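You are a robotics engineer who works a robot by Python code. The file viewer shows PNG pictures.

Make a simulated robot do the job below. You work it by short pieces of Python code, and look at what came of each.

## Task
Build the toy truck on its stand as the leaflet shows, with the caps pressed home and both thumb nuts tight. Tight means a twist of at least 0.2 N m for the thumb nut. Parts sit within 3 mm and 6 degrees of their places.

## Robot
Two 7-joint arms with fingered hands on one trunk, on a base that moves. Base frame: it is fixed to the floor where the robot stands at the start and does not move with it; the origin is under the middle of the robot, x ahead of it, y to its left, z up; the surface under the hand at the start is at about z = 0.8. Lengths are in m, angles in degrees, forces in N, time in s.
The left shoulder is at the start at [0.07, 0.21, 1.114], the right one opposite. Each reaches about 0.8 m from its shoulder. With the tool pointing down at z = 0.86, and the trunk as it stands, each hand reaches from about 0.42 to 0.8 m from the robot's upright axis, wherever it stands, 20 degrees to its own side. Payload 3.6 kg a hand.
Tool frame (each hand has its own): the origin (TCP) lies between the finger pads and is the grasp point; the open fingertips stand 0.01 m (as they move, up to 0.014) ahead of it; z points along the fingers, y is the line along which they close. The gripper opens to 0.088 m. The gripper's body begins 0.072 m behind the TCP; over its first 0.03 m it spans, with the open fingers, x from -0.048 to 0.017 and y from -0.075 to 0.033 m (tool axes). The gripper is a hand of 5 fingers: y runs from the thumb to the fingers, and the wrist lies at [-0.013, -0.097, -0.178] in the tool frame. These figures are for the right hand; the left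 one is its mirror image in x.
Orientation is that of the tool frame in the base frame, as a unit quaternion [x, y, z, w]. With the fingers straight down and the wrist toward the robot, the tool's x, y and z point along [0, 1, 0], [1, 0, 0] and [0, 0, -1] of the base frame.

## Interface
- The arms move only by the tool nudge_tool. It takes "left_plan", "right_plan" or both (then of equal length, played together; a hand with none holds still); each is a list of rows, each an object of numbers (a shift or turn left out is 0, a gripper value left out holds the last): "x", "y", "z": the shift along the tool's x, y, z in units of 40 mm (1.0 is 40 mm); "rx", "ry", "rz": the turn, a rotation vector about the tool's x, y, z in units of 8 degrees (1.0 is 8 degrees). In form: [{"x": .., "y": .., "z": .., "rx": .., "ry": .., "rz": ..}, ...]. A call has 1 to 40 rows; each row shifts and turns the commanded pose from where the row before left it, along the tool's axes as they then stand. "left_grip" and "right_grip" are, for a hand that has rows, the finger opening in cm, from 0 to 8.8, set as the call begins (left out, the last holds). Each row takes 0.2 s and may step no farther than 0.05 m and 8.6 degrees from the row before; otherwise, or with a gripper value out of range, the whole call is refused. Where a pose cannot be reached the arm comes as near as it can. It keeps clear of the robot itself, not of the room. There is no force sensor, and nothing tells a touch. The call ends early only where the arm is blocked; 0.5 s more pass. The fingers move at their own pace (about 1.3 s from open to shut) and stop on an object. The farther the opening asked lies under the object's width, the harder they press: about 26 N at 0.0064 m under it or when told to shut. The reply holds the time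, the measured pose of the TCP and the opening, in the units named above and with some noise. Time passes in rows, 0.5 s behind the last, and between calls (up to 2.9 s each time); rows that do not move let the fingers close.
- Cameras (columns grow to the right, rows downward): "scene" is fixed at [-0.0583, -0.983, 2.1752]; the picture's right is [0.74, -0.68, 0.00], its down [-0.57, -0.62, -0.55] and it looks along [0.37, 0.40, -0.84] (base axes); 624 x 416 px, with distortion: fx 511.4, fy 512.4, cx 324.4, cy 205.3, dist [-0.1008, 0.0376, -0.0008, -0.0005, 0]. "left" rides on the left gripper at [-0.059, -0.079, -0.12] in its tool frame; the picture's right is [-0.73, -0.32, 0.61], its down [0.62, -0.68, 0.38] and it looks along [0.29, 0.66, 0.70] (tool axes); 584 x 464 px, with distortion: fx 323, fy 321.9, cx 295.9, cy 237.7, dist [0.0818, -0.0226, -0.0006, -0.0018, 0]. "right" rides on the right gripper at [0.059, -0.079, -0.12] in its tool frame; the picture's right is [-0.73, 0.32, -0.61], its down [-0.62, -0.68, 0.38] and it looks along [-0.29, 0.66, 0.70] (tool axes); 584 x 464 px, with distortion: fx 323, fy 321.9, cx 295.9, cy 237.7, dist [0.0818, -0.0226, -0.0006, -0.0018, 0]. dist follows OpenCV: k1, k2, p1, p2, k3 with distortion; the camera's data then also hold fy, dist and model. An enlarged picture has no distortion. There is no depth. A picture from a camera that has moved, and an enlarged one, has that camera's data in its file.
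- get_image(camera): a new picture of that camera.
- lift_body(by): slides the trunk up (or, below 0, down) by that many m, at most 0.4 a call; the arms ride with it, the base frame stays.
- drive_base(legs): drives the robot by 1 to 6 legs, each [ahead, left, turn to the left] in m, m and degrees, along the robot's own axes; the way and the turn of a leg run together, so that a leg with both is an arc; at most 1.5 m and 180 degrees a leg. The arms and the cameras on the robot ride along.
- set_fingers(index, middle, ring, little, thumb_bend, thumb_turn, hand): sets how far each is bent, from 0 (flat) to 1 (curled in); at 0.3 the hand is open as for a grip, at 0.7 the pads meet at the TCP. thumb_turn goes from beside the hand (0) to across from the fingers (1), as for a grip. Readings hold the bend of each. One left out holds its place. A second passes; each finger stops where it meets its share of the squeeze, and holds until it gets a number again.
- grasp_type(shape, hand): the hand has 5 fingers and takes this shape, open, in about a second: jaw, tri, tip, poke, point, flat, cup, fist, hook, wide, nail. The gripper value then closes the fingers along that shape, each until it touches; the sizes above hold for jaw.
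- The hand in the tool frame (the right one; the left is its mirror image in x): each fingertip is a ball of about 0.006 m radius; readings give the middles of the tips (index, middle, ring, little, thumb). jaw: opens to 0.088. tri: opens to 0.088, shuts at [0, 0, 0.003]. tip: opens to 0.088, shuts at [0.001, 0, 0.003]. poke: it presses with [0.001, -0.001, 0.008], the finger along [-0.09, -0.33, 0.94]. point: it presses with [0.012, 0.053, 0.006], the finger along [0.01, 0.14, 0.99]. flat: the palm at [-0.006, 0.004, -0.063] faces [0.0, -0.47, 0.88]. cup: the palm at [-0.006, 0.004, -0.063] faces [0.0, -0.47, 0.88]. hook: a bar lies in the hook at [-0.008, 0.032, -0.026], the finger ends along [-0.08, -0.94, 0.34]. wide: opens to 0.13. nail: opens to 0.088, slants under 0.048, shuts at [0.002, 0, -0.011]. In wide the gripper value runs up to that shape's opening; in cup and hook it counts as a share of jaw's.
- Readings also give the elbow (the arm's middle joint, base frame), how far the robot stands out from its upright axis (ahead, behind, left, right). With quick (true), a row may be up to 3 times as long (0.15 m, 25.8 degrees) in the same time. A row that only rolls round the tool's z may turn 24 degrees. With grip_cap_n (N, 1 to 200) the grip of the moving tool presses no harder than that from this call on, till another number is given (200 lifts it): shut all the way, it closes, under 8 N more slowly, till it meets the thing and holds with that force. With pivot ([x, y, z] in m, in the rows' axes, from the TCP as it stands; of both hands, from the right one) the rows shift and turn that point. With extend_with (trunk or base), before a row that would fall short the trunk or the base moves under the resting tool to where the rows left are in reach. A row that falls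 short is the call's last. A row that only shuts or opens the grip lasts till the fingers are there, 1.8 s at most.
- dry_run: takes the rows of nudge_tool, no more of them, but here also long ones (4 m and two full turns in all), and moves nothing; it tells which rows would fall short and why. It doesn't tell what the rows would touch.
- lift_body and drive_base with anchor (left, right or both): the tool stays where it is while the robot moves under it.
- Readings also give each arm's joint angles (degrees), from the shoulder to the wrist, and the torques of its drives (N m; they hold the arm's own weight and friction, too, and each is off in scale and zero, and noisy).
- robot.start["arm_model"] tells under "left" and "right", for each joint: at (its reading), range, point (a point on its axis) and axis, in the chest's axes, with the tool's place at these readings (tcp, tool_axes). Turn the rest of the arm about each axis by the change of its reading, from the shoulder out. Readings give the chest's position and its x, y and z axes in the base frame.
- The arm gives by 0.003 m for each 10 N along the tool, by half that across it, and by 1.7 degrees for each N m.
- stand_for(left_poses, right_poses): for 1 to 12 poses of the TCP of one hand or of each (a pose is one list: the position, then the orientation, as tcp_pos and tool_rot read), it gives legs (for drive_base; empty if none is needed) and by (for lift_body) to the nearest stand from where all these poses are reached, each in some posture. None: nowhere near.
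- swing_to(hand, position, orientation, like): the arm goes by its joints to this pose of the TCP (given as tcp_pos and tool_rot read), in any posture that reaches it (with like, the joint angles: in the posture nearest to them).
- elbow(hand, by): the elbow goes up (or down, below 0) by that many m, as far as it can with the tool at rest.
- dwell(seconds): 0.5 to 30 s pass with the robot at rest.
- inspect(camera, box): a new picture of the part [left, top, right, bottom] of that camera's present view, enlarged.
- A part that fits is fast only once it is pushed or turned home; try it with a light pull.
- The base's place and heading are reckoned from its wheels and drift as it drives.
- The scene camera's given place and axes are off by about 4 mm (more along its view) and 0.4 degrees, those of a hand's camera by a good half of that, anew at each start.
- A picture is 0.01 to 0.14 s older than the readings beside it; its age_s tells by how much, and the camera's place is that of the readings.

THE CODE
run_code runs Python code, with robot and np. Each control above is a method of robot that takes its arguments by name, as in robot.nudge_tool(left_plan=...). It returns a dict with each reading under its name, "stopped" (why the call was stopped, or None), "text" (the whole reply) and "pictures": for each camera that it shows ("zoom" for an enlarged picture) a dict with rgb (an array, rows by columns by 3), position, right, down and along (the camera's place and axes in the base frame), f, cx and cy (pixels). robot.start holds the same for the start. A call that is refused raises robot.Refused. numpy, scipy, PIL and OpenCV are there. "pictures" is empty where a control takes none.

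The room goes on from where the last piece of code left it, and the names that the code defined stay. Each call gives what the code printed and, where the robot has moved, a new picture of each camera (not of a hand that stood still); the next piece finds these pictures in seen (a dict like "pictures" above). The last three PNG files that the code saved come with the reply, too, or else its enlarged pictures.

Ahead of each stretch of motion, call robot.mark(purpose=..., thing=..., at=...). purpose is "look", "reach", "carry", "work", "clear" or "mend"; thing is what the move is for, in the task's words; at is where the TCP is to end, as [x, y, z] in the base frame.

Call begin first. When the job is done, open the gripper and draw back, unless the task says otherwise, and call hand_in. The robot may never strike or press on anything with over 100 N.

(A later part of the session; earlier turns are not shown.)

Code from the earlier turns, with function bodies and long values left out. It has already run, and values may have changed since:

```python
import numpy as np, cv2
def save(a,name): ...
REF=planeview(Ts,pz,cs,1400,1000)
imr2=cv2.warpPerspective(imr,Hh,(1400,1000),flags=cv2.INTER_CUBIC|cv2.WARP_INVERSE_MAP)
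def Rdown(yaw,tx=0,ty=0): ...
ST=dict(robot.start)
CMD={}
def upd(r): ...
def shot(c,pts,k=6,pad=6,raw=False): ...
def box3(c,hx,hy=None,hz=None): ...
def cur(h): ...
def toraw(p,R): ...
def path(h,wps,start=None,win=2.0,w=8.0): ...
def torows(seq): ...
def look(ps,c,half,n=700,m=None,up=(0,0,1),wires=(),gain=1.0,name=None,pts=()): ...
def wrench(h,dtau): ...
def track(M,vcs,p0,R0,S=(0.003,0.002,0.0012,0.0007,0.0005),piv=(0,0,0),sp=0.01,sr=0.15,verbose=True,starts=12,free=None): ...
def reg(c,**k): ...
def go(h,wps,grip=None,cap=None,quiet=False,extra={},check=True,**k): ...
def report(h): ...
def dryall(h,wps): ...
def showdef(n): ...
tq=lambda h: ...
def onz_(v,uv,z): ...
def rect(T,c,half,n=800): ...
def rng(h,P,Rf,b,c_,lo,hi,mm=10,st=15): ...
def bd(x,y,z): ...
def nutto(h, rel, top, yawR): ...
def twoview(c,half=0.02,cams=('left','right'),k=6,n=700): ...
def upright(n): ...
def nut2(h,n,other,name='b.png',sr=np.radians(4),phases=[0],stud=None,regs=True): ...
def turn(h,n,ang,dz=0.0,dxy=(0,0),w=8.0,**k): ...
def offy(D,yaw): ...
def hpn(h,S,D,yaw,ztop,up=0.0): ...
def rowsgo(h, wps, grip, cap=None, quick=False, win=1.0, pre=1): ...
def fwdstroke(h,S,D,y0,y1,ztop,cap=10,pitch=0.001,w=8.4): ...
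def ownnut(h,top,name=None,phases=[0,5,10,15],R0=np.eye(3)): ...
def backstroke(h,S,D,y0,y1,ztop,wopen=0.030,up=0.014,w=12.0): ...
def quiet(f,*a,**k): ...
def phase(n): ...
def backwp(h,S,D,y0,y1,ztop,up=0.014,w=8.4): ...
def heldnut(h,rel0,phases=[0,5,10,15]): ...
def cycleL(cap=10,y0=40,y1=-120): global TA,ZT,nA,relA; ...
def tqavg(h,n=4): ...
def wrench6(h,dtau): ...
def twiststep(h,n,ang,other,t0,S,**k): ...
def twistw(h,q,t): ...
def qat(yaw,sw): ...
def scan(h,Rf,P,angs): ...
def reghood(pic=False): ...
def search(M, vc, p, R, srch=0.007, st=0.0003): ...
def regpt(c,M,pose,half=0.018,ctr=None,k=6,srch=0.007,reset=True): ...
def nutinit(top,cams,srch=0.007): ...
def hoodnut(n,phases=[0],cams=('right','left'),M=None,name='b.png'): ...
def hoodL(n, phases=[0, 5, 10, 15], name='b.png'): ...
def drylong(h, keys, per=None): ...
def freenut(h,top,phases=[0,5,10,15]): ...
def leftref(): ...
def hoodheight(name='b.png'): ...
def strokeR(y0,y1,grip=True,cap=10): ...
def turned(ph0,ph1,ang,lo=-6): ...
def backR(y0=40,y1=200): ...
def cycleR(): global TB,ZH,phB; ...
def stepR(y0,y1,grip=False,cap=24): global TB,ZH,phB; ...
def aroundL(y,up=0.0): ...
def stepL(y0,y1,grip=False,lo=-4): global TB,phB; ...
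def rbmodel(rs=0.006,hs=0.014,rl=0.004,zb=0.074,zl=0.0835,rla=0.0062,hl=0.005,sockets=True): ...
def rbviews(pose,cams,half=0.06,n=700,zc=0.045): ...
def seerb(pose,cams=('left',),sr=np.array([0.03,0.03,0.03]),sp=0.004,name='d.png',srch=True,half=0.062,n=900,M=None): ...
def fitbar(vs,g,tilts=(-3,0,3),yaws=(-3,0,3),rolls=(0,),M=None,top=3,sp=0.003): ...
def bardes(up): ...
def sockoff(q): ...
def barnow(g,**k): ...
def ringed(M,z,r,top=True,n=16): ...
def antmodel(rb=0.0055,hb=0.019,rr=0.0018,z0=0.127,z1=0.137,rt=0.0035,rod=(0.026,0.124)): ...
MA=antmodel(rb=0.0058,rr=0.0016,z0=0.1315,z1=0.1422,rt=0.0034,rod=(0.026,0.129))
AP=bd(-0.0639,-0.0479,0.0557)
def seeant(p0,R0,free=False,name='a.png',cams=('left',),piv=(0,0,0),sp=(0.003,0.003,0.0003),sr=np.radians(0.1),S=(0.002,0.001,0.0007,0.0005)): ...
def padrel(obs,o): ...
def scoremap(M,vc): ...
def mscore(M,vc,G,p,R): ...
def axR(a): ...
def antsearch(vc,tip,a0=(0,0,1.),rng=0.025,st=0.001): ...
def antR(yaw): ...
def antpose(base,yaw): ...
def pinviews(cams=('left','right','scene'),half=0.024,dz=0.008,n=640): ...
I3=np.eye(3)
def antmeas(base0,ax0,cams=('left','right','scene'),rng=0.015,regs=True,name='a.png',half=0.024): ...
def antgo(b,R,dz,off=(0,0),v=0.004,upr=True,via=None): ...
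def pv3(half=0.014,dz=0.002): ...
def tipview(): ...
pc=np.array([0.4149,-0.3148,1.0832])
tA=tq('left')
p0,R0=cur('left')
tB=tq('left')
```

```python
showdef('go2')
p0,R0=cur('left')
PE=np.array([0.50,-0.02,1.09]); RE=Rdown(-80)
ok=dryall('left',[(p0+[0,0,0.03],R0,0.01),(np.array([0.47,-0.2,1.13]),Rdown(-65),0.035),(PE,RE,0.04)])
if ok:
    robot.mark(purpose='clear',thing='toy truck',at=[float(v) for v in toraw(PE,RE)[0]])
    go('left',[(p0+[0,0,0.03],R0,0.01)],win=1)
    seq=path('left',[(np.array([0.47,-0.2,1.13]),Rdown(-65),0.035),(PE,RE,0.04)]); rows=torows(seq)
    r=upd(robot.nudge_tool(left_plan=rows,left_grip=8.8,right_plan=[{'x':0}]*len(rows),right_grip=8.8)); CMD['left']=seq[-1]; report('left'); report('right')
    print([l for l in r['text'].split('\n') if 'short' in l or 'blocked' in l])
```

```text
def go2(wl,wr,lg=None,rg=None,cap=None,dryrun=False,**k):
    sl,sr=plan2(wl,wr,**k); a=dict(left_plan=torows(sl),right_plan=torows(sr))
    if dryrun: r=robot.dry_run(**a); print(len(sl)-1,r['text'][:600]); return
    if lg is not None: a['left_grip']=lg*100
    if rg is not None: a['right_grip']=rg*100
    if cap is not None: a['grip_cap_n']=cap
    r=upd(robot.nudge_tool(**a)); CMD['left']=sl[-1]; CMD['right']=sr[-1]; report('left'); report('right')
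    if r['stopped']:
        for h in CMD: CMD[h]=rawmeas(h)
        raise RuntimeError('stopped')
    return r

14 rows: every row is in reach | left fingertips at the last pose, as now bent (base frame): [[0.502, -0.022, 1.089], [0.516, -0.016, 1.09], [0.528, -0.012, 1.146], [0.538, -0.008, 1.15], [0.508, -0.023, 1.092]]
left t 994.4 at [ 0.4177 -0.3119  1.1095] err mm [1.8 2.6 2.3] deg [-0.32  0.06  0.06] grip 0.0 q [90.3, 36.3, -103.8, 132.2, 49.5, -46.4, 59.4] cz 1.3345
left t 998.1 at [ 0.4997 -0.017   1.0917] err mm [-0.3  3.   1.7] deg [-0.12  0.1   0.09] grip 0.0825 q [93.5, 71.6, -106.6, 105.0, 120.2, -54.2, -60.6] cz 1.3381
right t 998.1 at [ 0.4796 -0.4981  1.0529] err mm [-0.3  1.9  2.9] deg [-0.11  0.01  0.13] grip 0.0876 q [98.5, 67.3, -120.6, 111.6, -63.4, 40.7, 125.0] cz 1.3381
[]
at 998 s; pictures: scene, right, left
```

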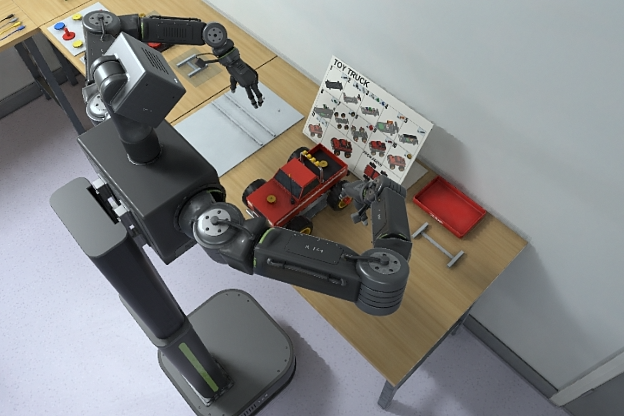

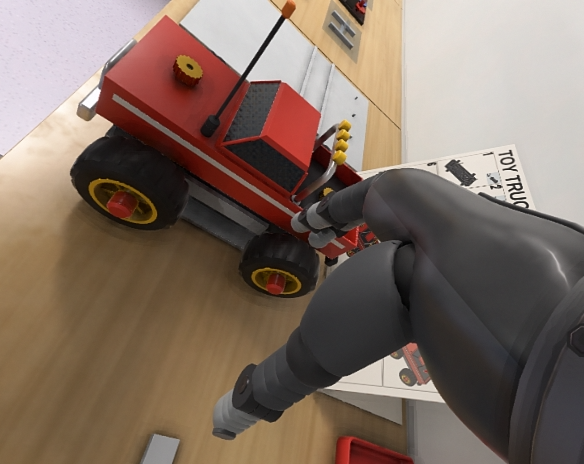

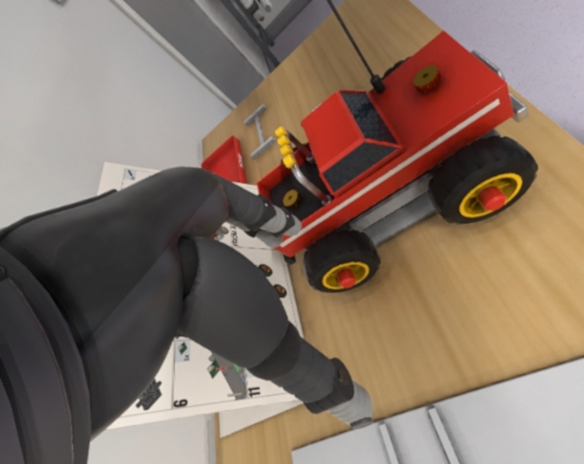

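```python
for h in ('left','right','scene'):
    try: reg(h)
    except Exception as e: print(h,e)
c=np.array([0.485,-0.267,0.93])
FT={}
for h,nm in (('left','a.png'),('right','b.png'),('scene','c.png')):
    FT[h]=shot(h,box3(c,0.2),k=5 if h!='scene' else 6)
    look(FT[h],c,0.215,1700,m=1300,gain=1.35,name=nm)
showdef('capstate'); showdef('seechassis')
```

```text
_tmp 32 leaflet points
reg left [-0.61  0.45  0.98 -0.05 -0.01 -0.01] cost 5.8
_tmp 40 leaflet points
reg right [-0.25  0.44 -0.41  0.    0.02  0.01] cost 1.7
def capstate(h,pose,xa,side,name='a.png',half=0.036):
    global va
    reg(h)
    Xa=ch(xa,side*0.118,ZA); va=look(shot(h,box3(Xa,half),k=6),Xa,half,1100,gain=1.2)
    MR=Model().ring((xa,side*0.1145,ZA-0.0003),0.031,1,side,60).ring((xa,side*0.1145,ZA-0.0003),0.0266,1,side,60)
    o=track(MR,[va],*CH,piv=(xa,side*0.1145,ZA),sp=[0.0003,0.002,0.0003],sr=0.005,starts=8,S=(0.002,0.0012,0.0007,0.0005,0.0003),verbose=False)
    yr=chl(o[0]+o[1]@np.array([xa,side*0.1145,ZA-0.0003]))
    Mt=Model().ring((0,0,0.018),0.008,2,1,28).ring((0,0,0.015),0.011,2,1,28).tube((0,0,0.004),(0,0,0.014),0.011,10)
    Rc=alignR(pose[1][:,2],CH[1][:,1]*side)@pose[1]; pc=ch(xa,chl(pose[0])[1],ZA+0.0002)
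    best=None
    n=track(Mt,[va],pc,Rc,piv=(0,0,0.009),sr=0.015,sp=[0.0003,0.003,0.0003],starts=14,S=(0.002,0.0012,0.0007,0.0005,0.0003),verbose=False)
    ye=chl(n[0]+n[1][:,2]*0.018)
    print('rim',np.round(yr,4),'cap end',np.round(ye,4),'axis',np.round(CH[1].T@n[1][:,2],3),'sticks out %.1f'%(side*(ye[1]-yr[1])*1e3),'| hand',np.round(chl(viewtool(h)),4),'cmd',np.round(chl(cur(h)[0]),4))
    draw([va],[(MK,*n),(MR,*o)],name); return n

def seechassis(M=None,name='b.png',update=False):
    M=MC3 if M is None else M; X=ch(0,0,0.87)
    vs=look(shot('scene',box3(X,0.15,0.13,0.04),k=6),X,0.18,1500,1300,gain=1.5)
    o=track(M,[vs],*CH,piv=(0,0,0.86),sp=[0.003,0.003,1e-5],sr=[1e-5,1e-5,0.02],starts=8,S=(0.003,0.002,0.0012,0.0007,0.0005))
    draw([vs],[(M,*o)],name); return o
at 998 s; pictures: a.png, b.png, c.png
```

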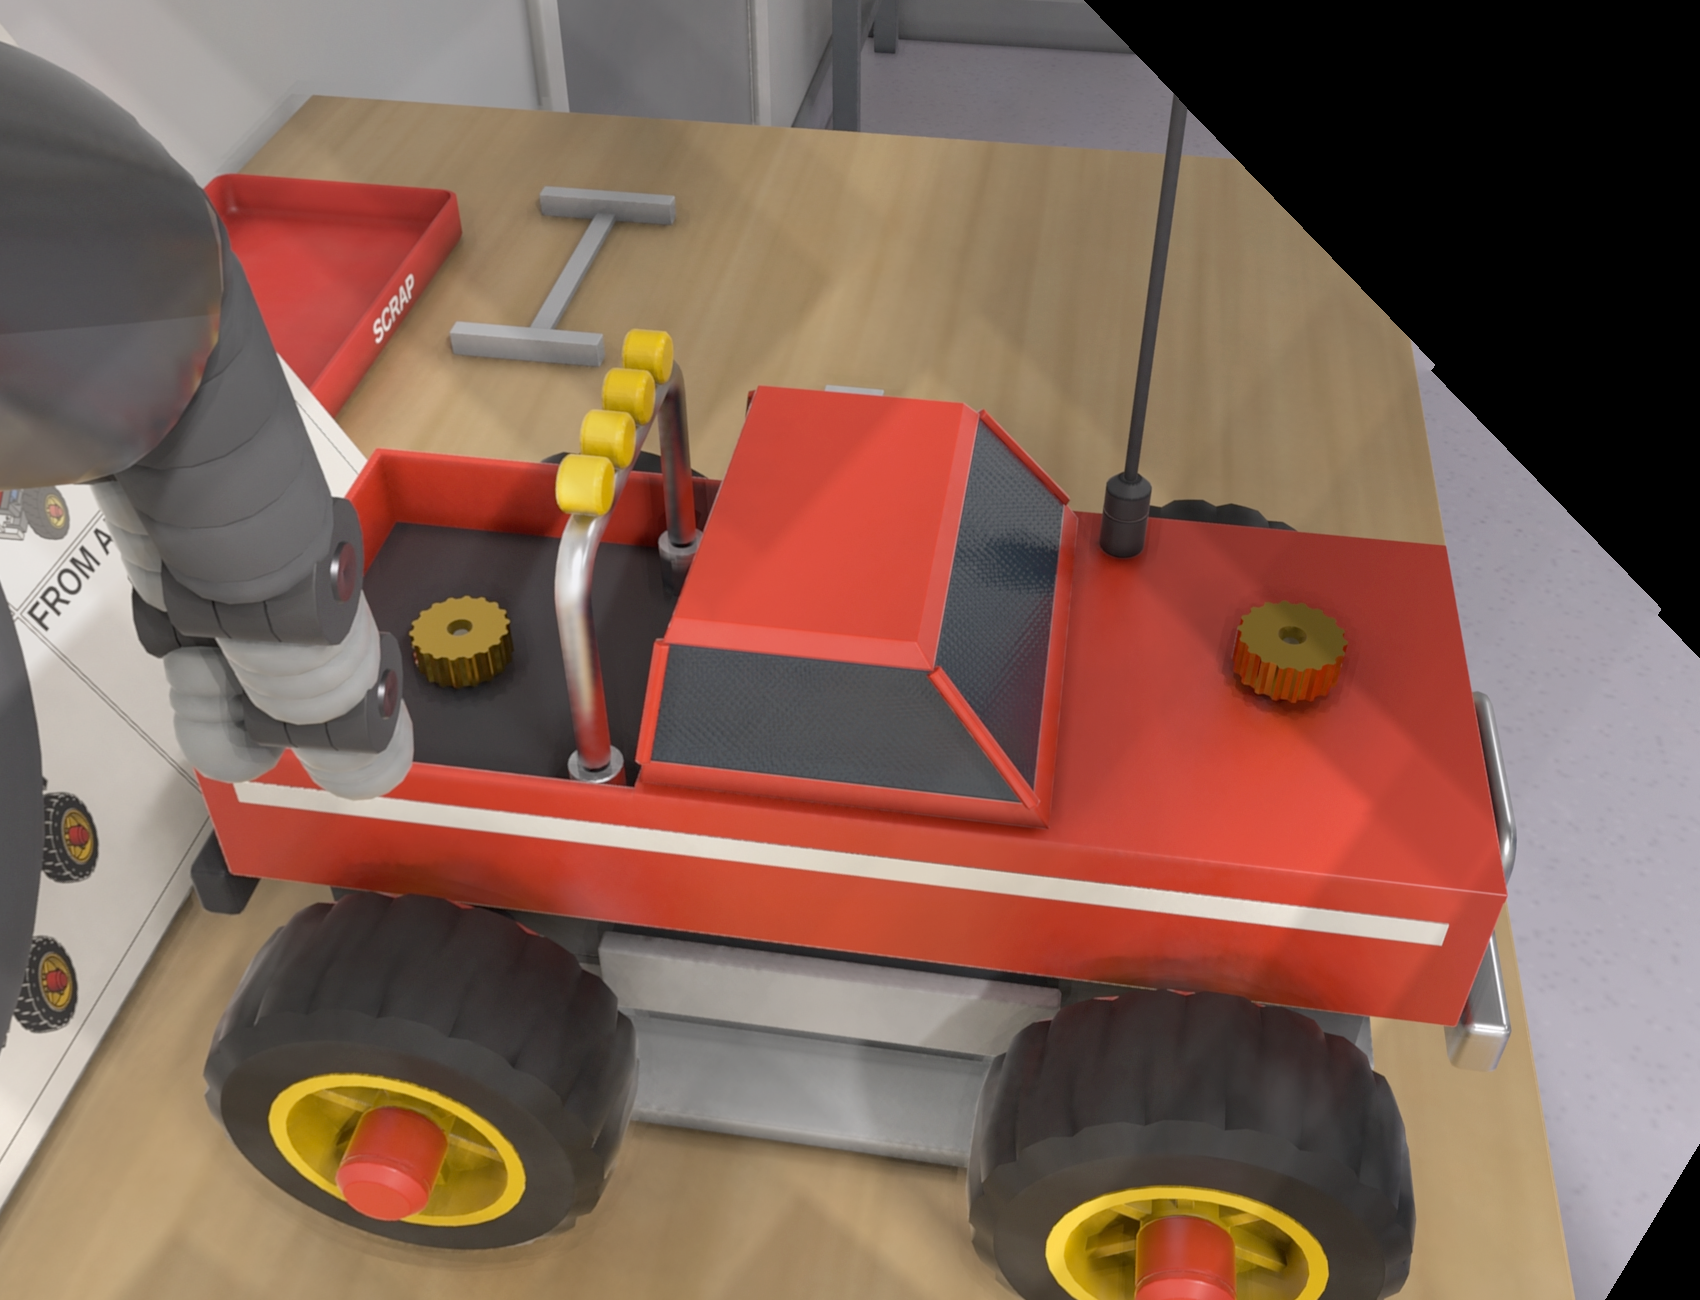

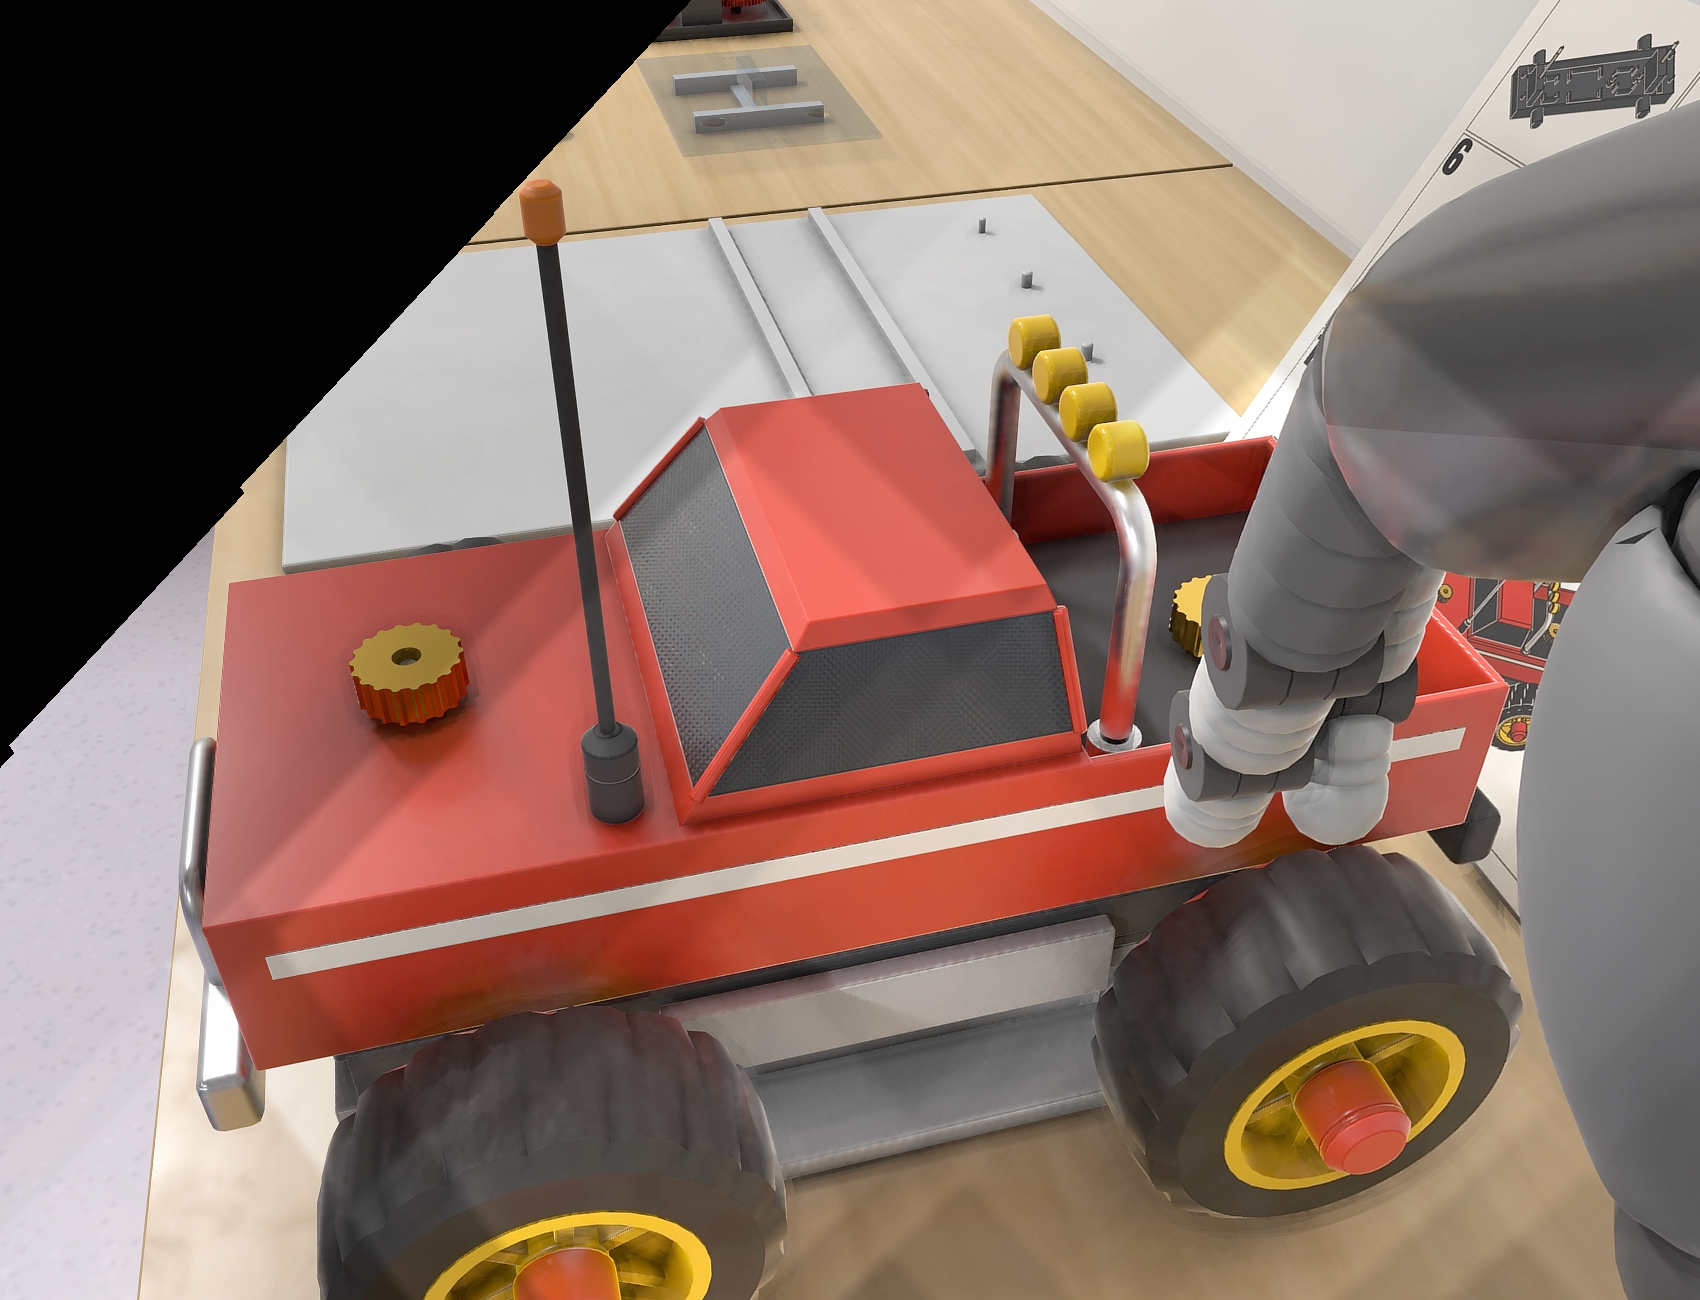

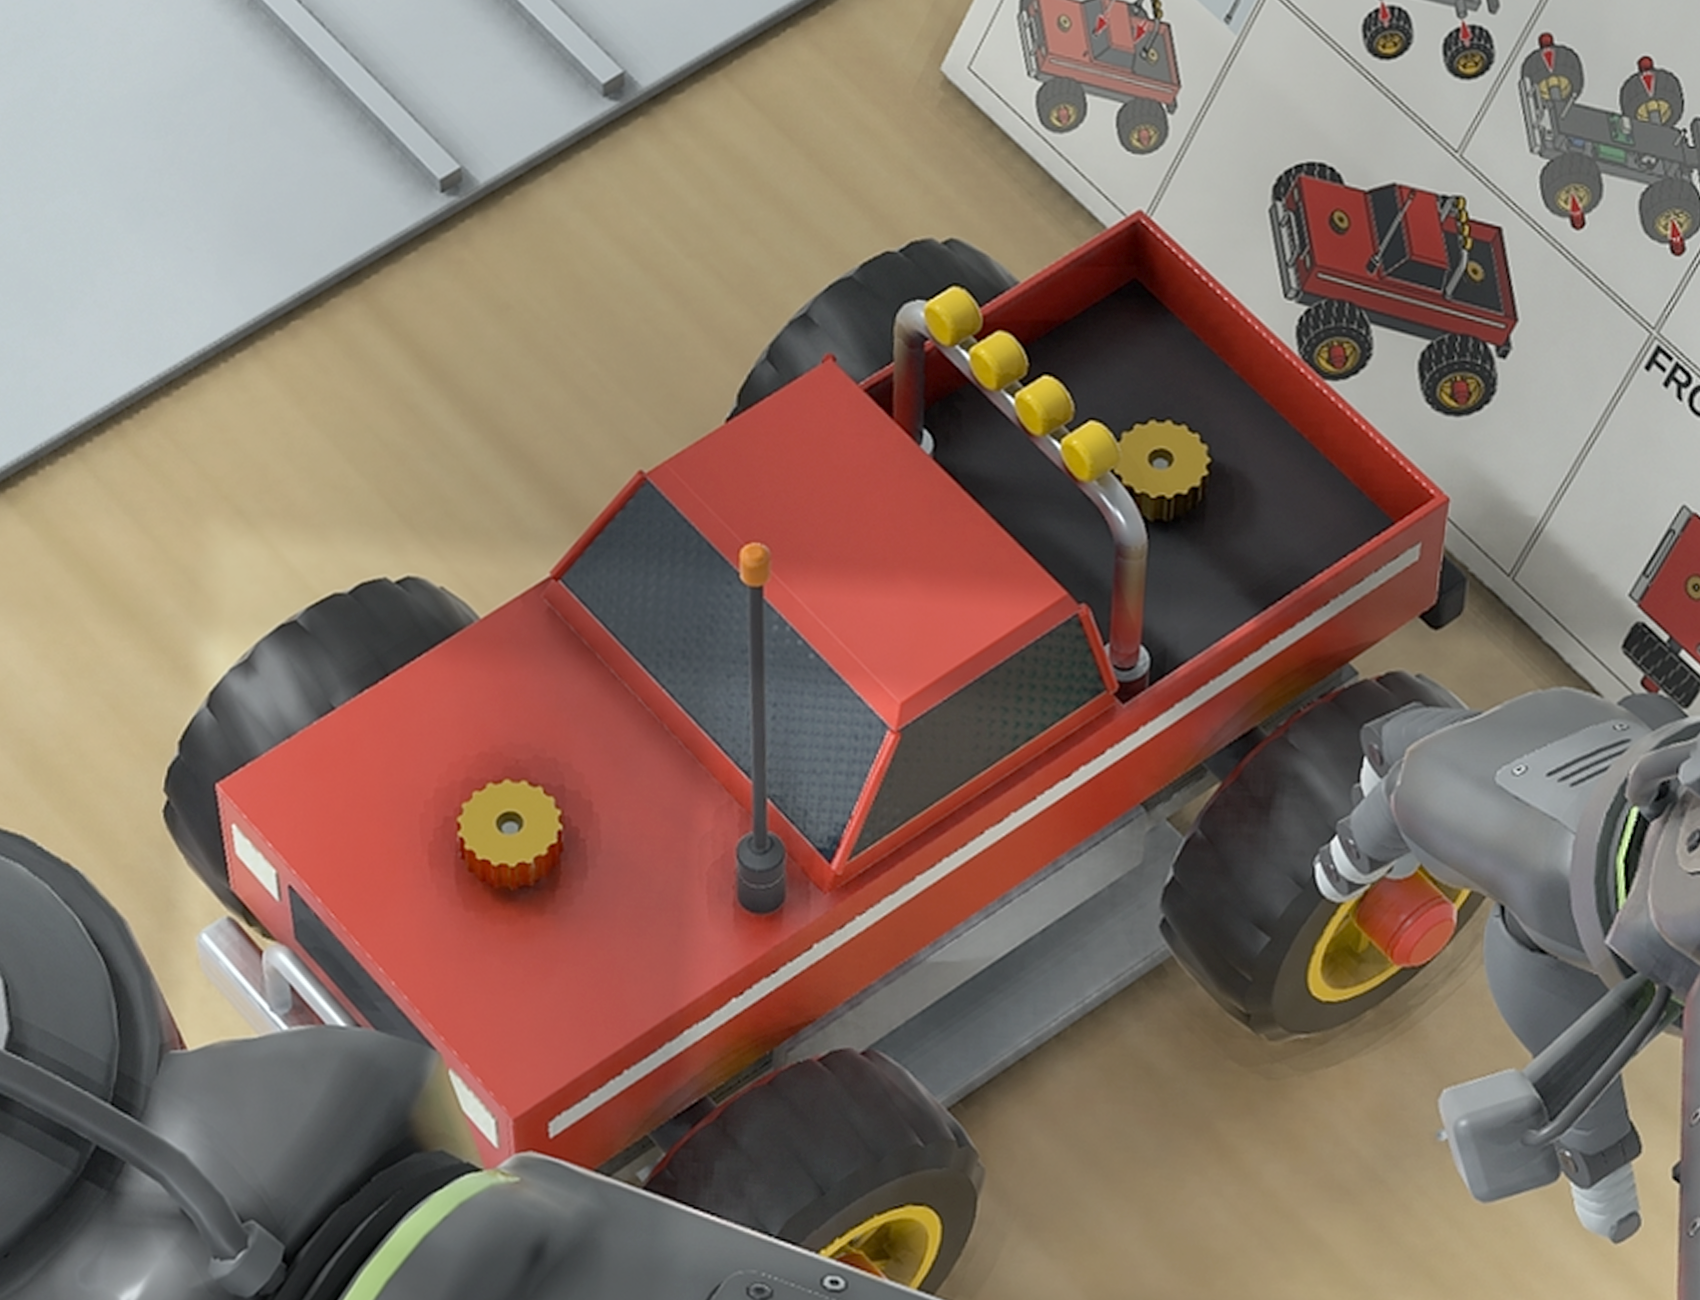

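```python
c=AP+[0,0,0.06]
vA=[look(shot(h,box3(c,0.085),k=6),c,0.09,1100,gain=1.4) for h in ('left','right','scene')]
b,R=track(MA,vA,AP+[0,0,-0.0097],I3,sp=0.002,sr=np.radians(1.5),starts=6,S=(0.002,0.0012,0.0007,0.0005))
print('antenna base - pin top mm',((b-AP)*1e3).round(1),'tilt deg',np.degrees(R[:2,2]).round(2))
print([ (k,globals()[k]) for k in ('XA','XF','XR','XAX','AX','ZA') if k in globals() and np.size(globals()[k])<5])
ims=[]
for h,side in (('left',1),('right',-1)):
    row=[]
    for xw in (0.397,0.572):
        X=np.array([xw,-0.267+side*0.118,0.858]); row.append(look(shot(h,box3(X,0.06),k=6),X,0.06,600,gain=1.3)['rgb'])
    ims.append(np.hstack(row))
save(np.vstack(ims),'a.png')
```

```text
track dp [ 0.5 -0.2 -0.6] +- [0.1 0.2 0.2] drot [ 0.2  0.  -0. ] +- [0.1 0.1 2.9] score [0.6  0.78 0.63]
antenna base - pin top mm [  0.5  -0.2 -10.3] tilt deg [ 0.04 -0.17]
[('AX', <Model object at 0x7feb6635b350>), ('ZA', 0.86)]
at 998 s; pictures: a.png
```

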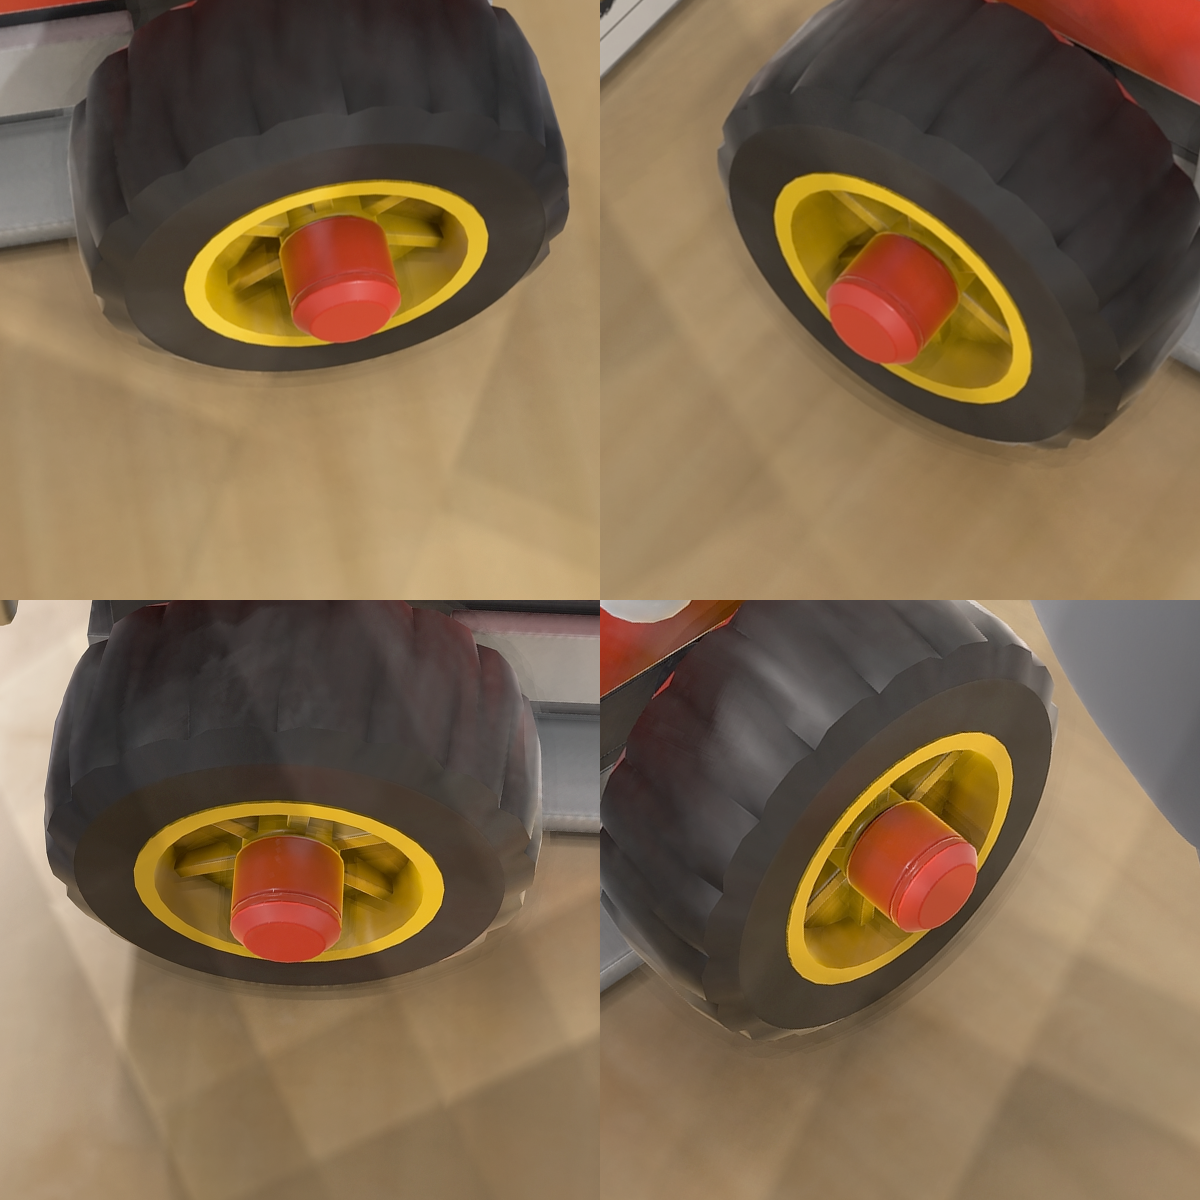

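Request:
hand_in()

```text
Handed in.
```

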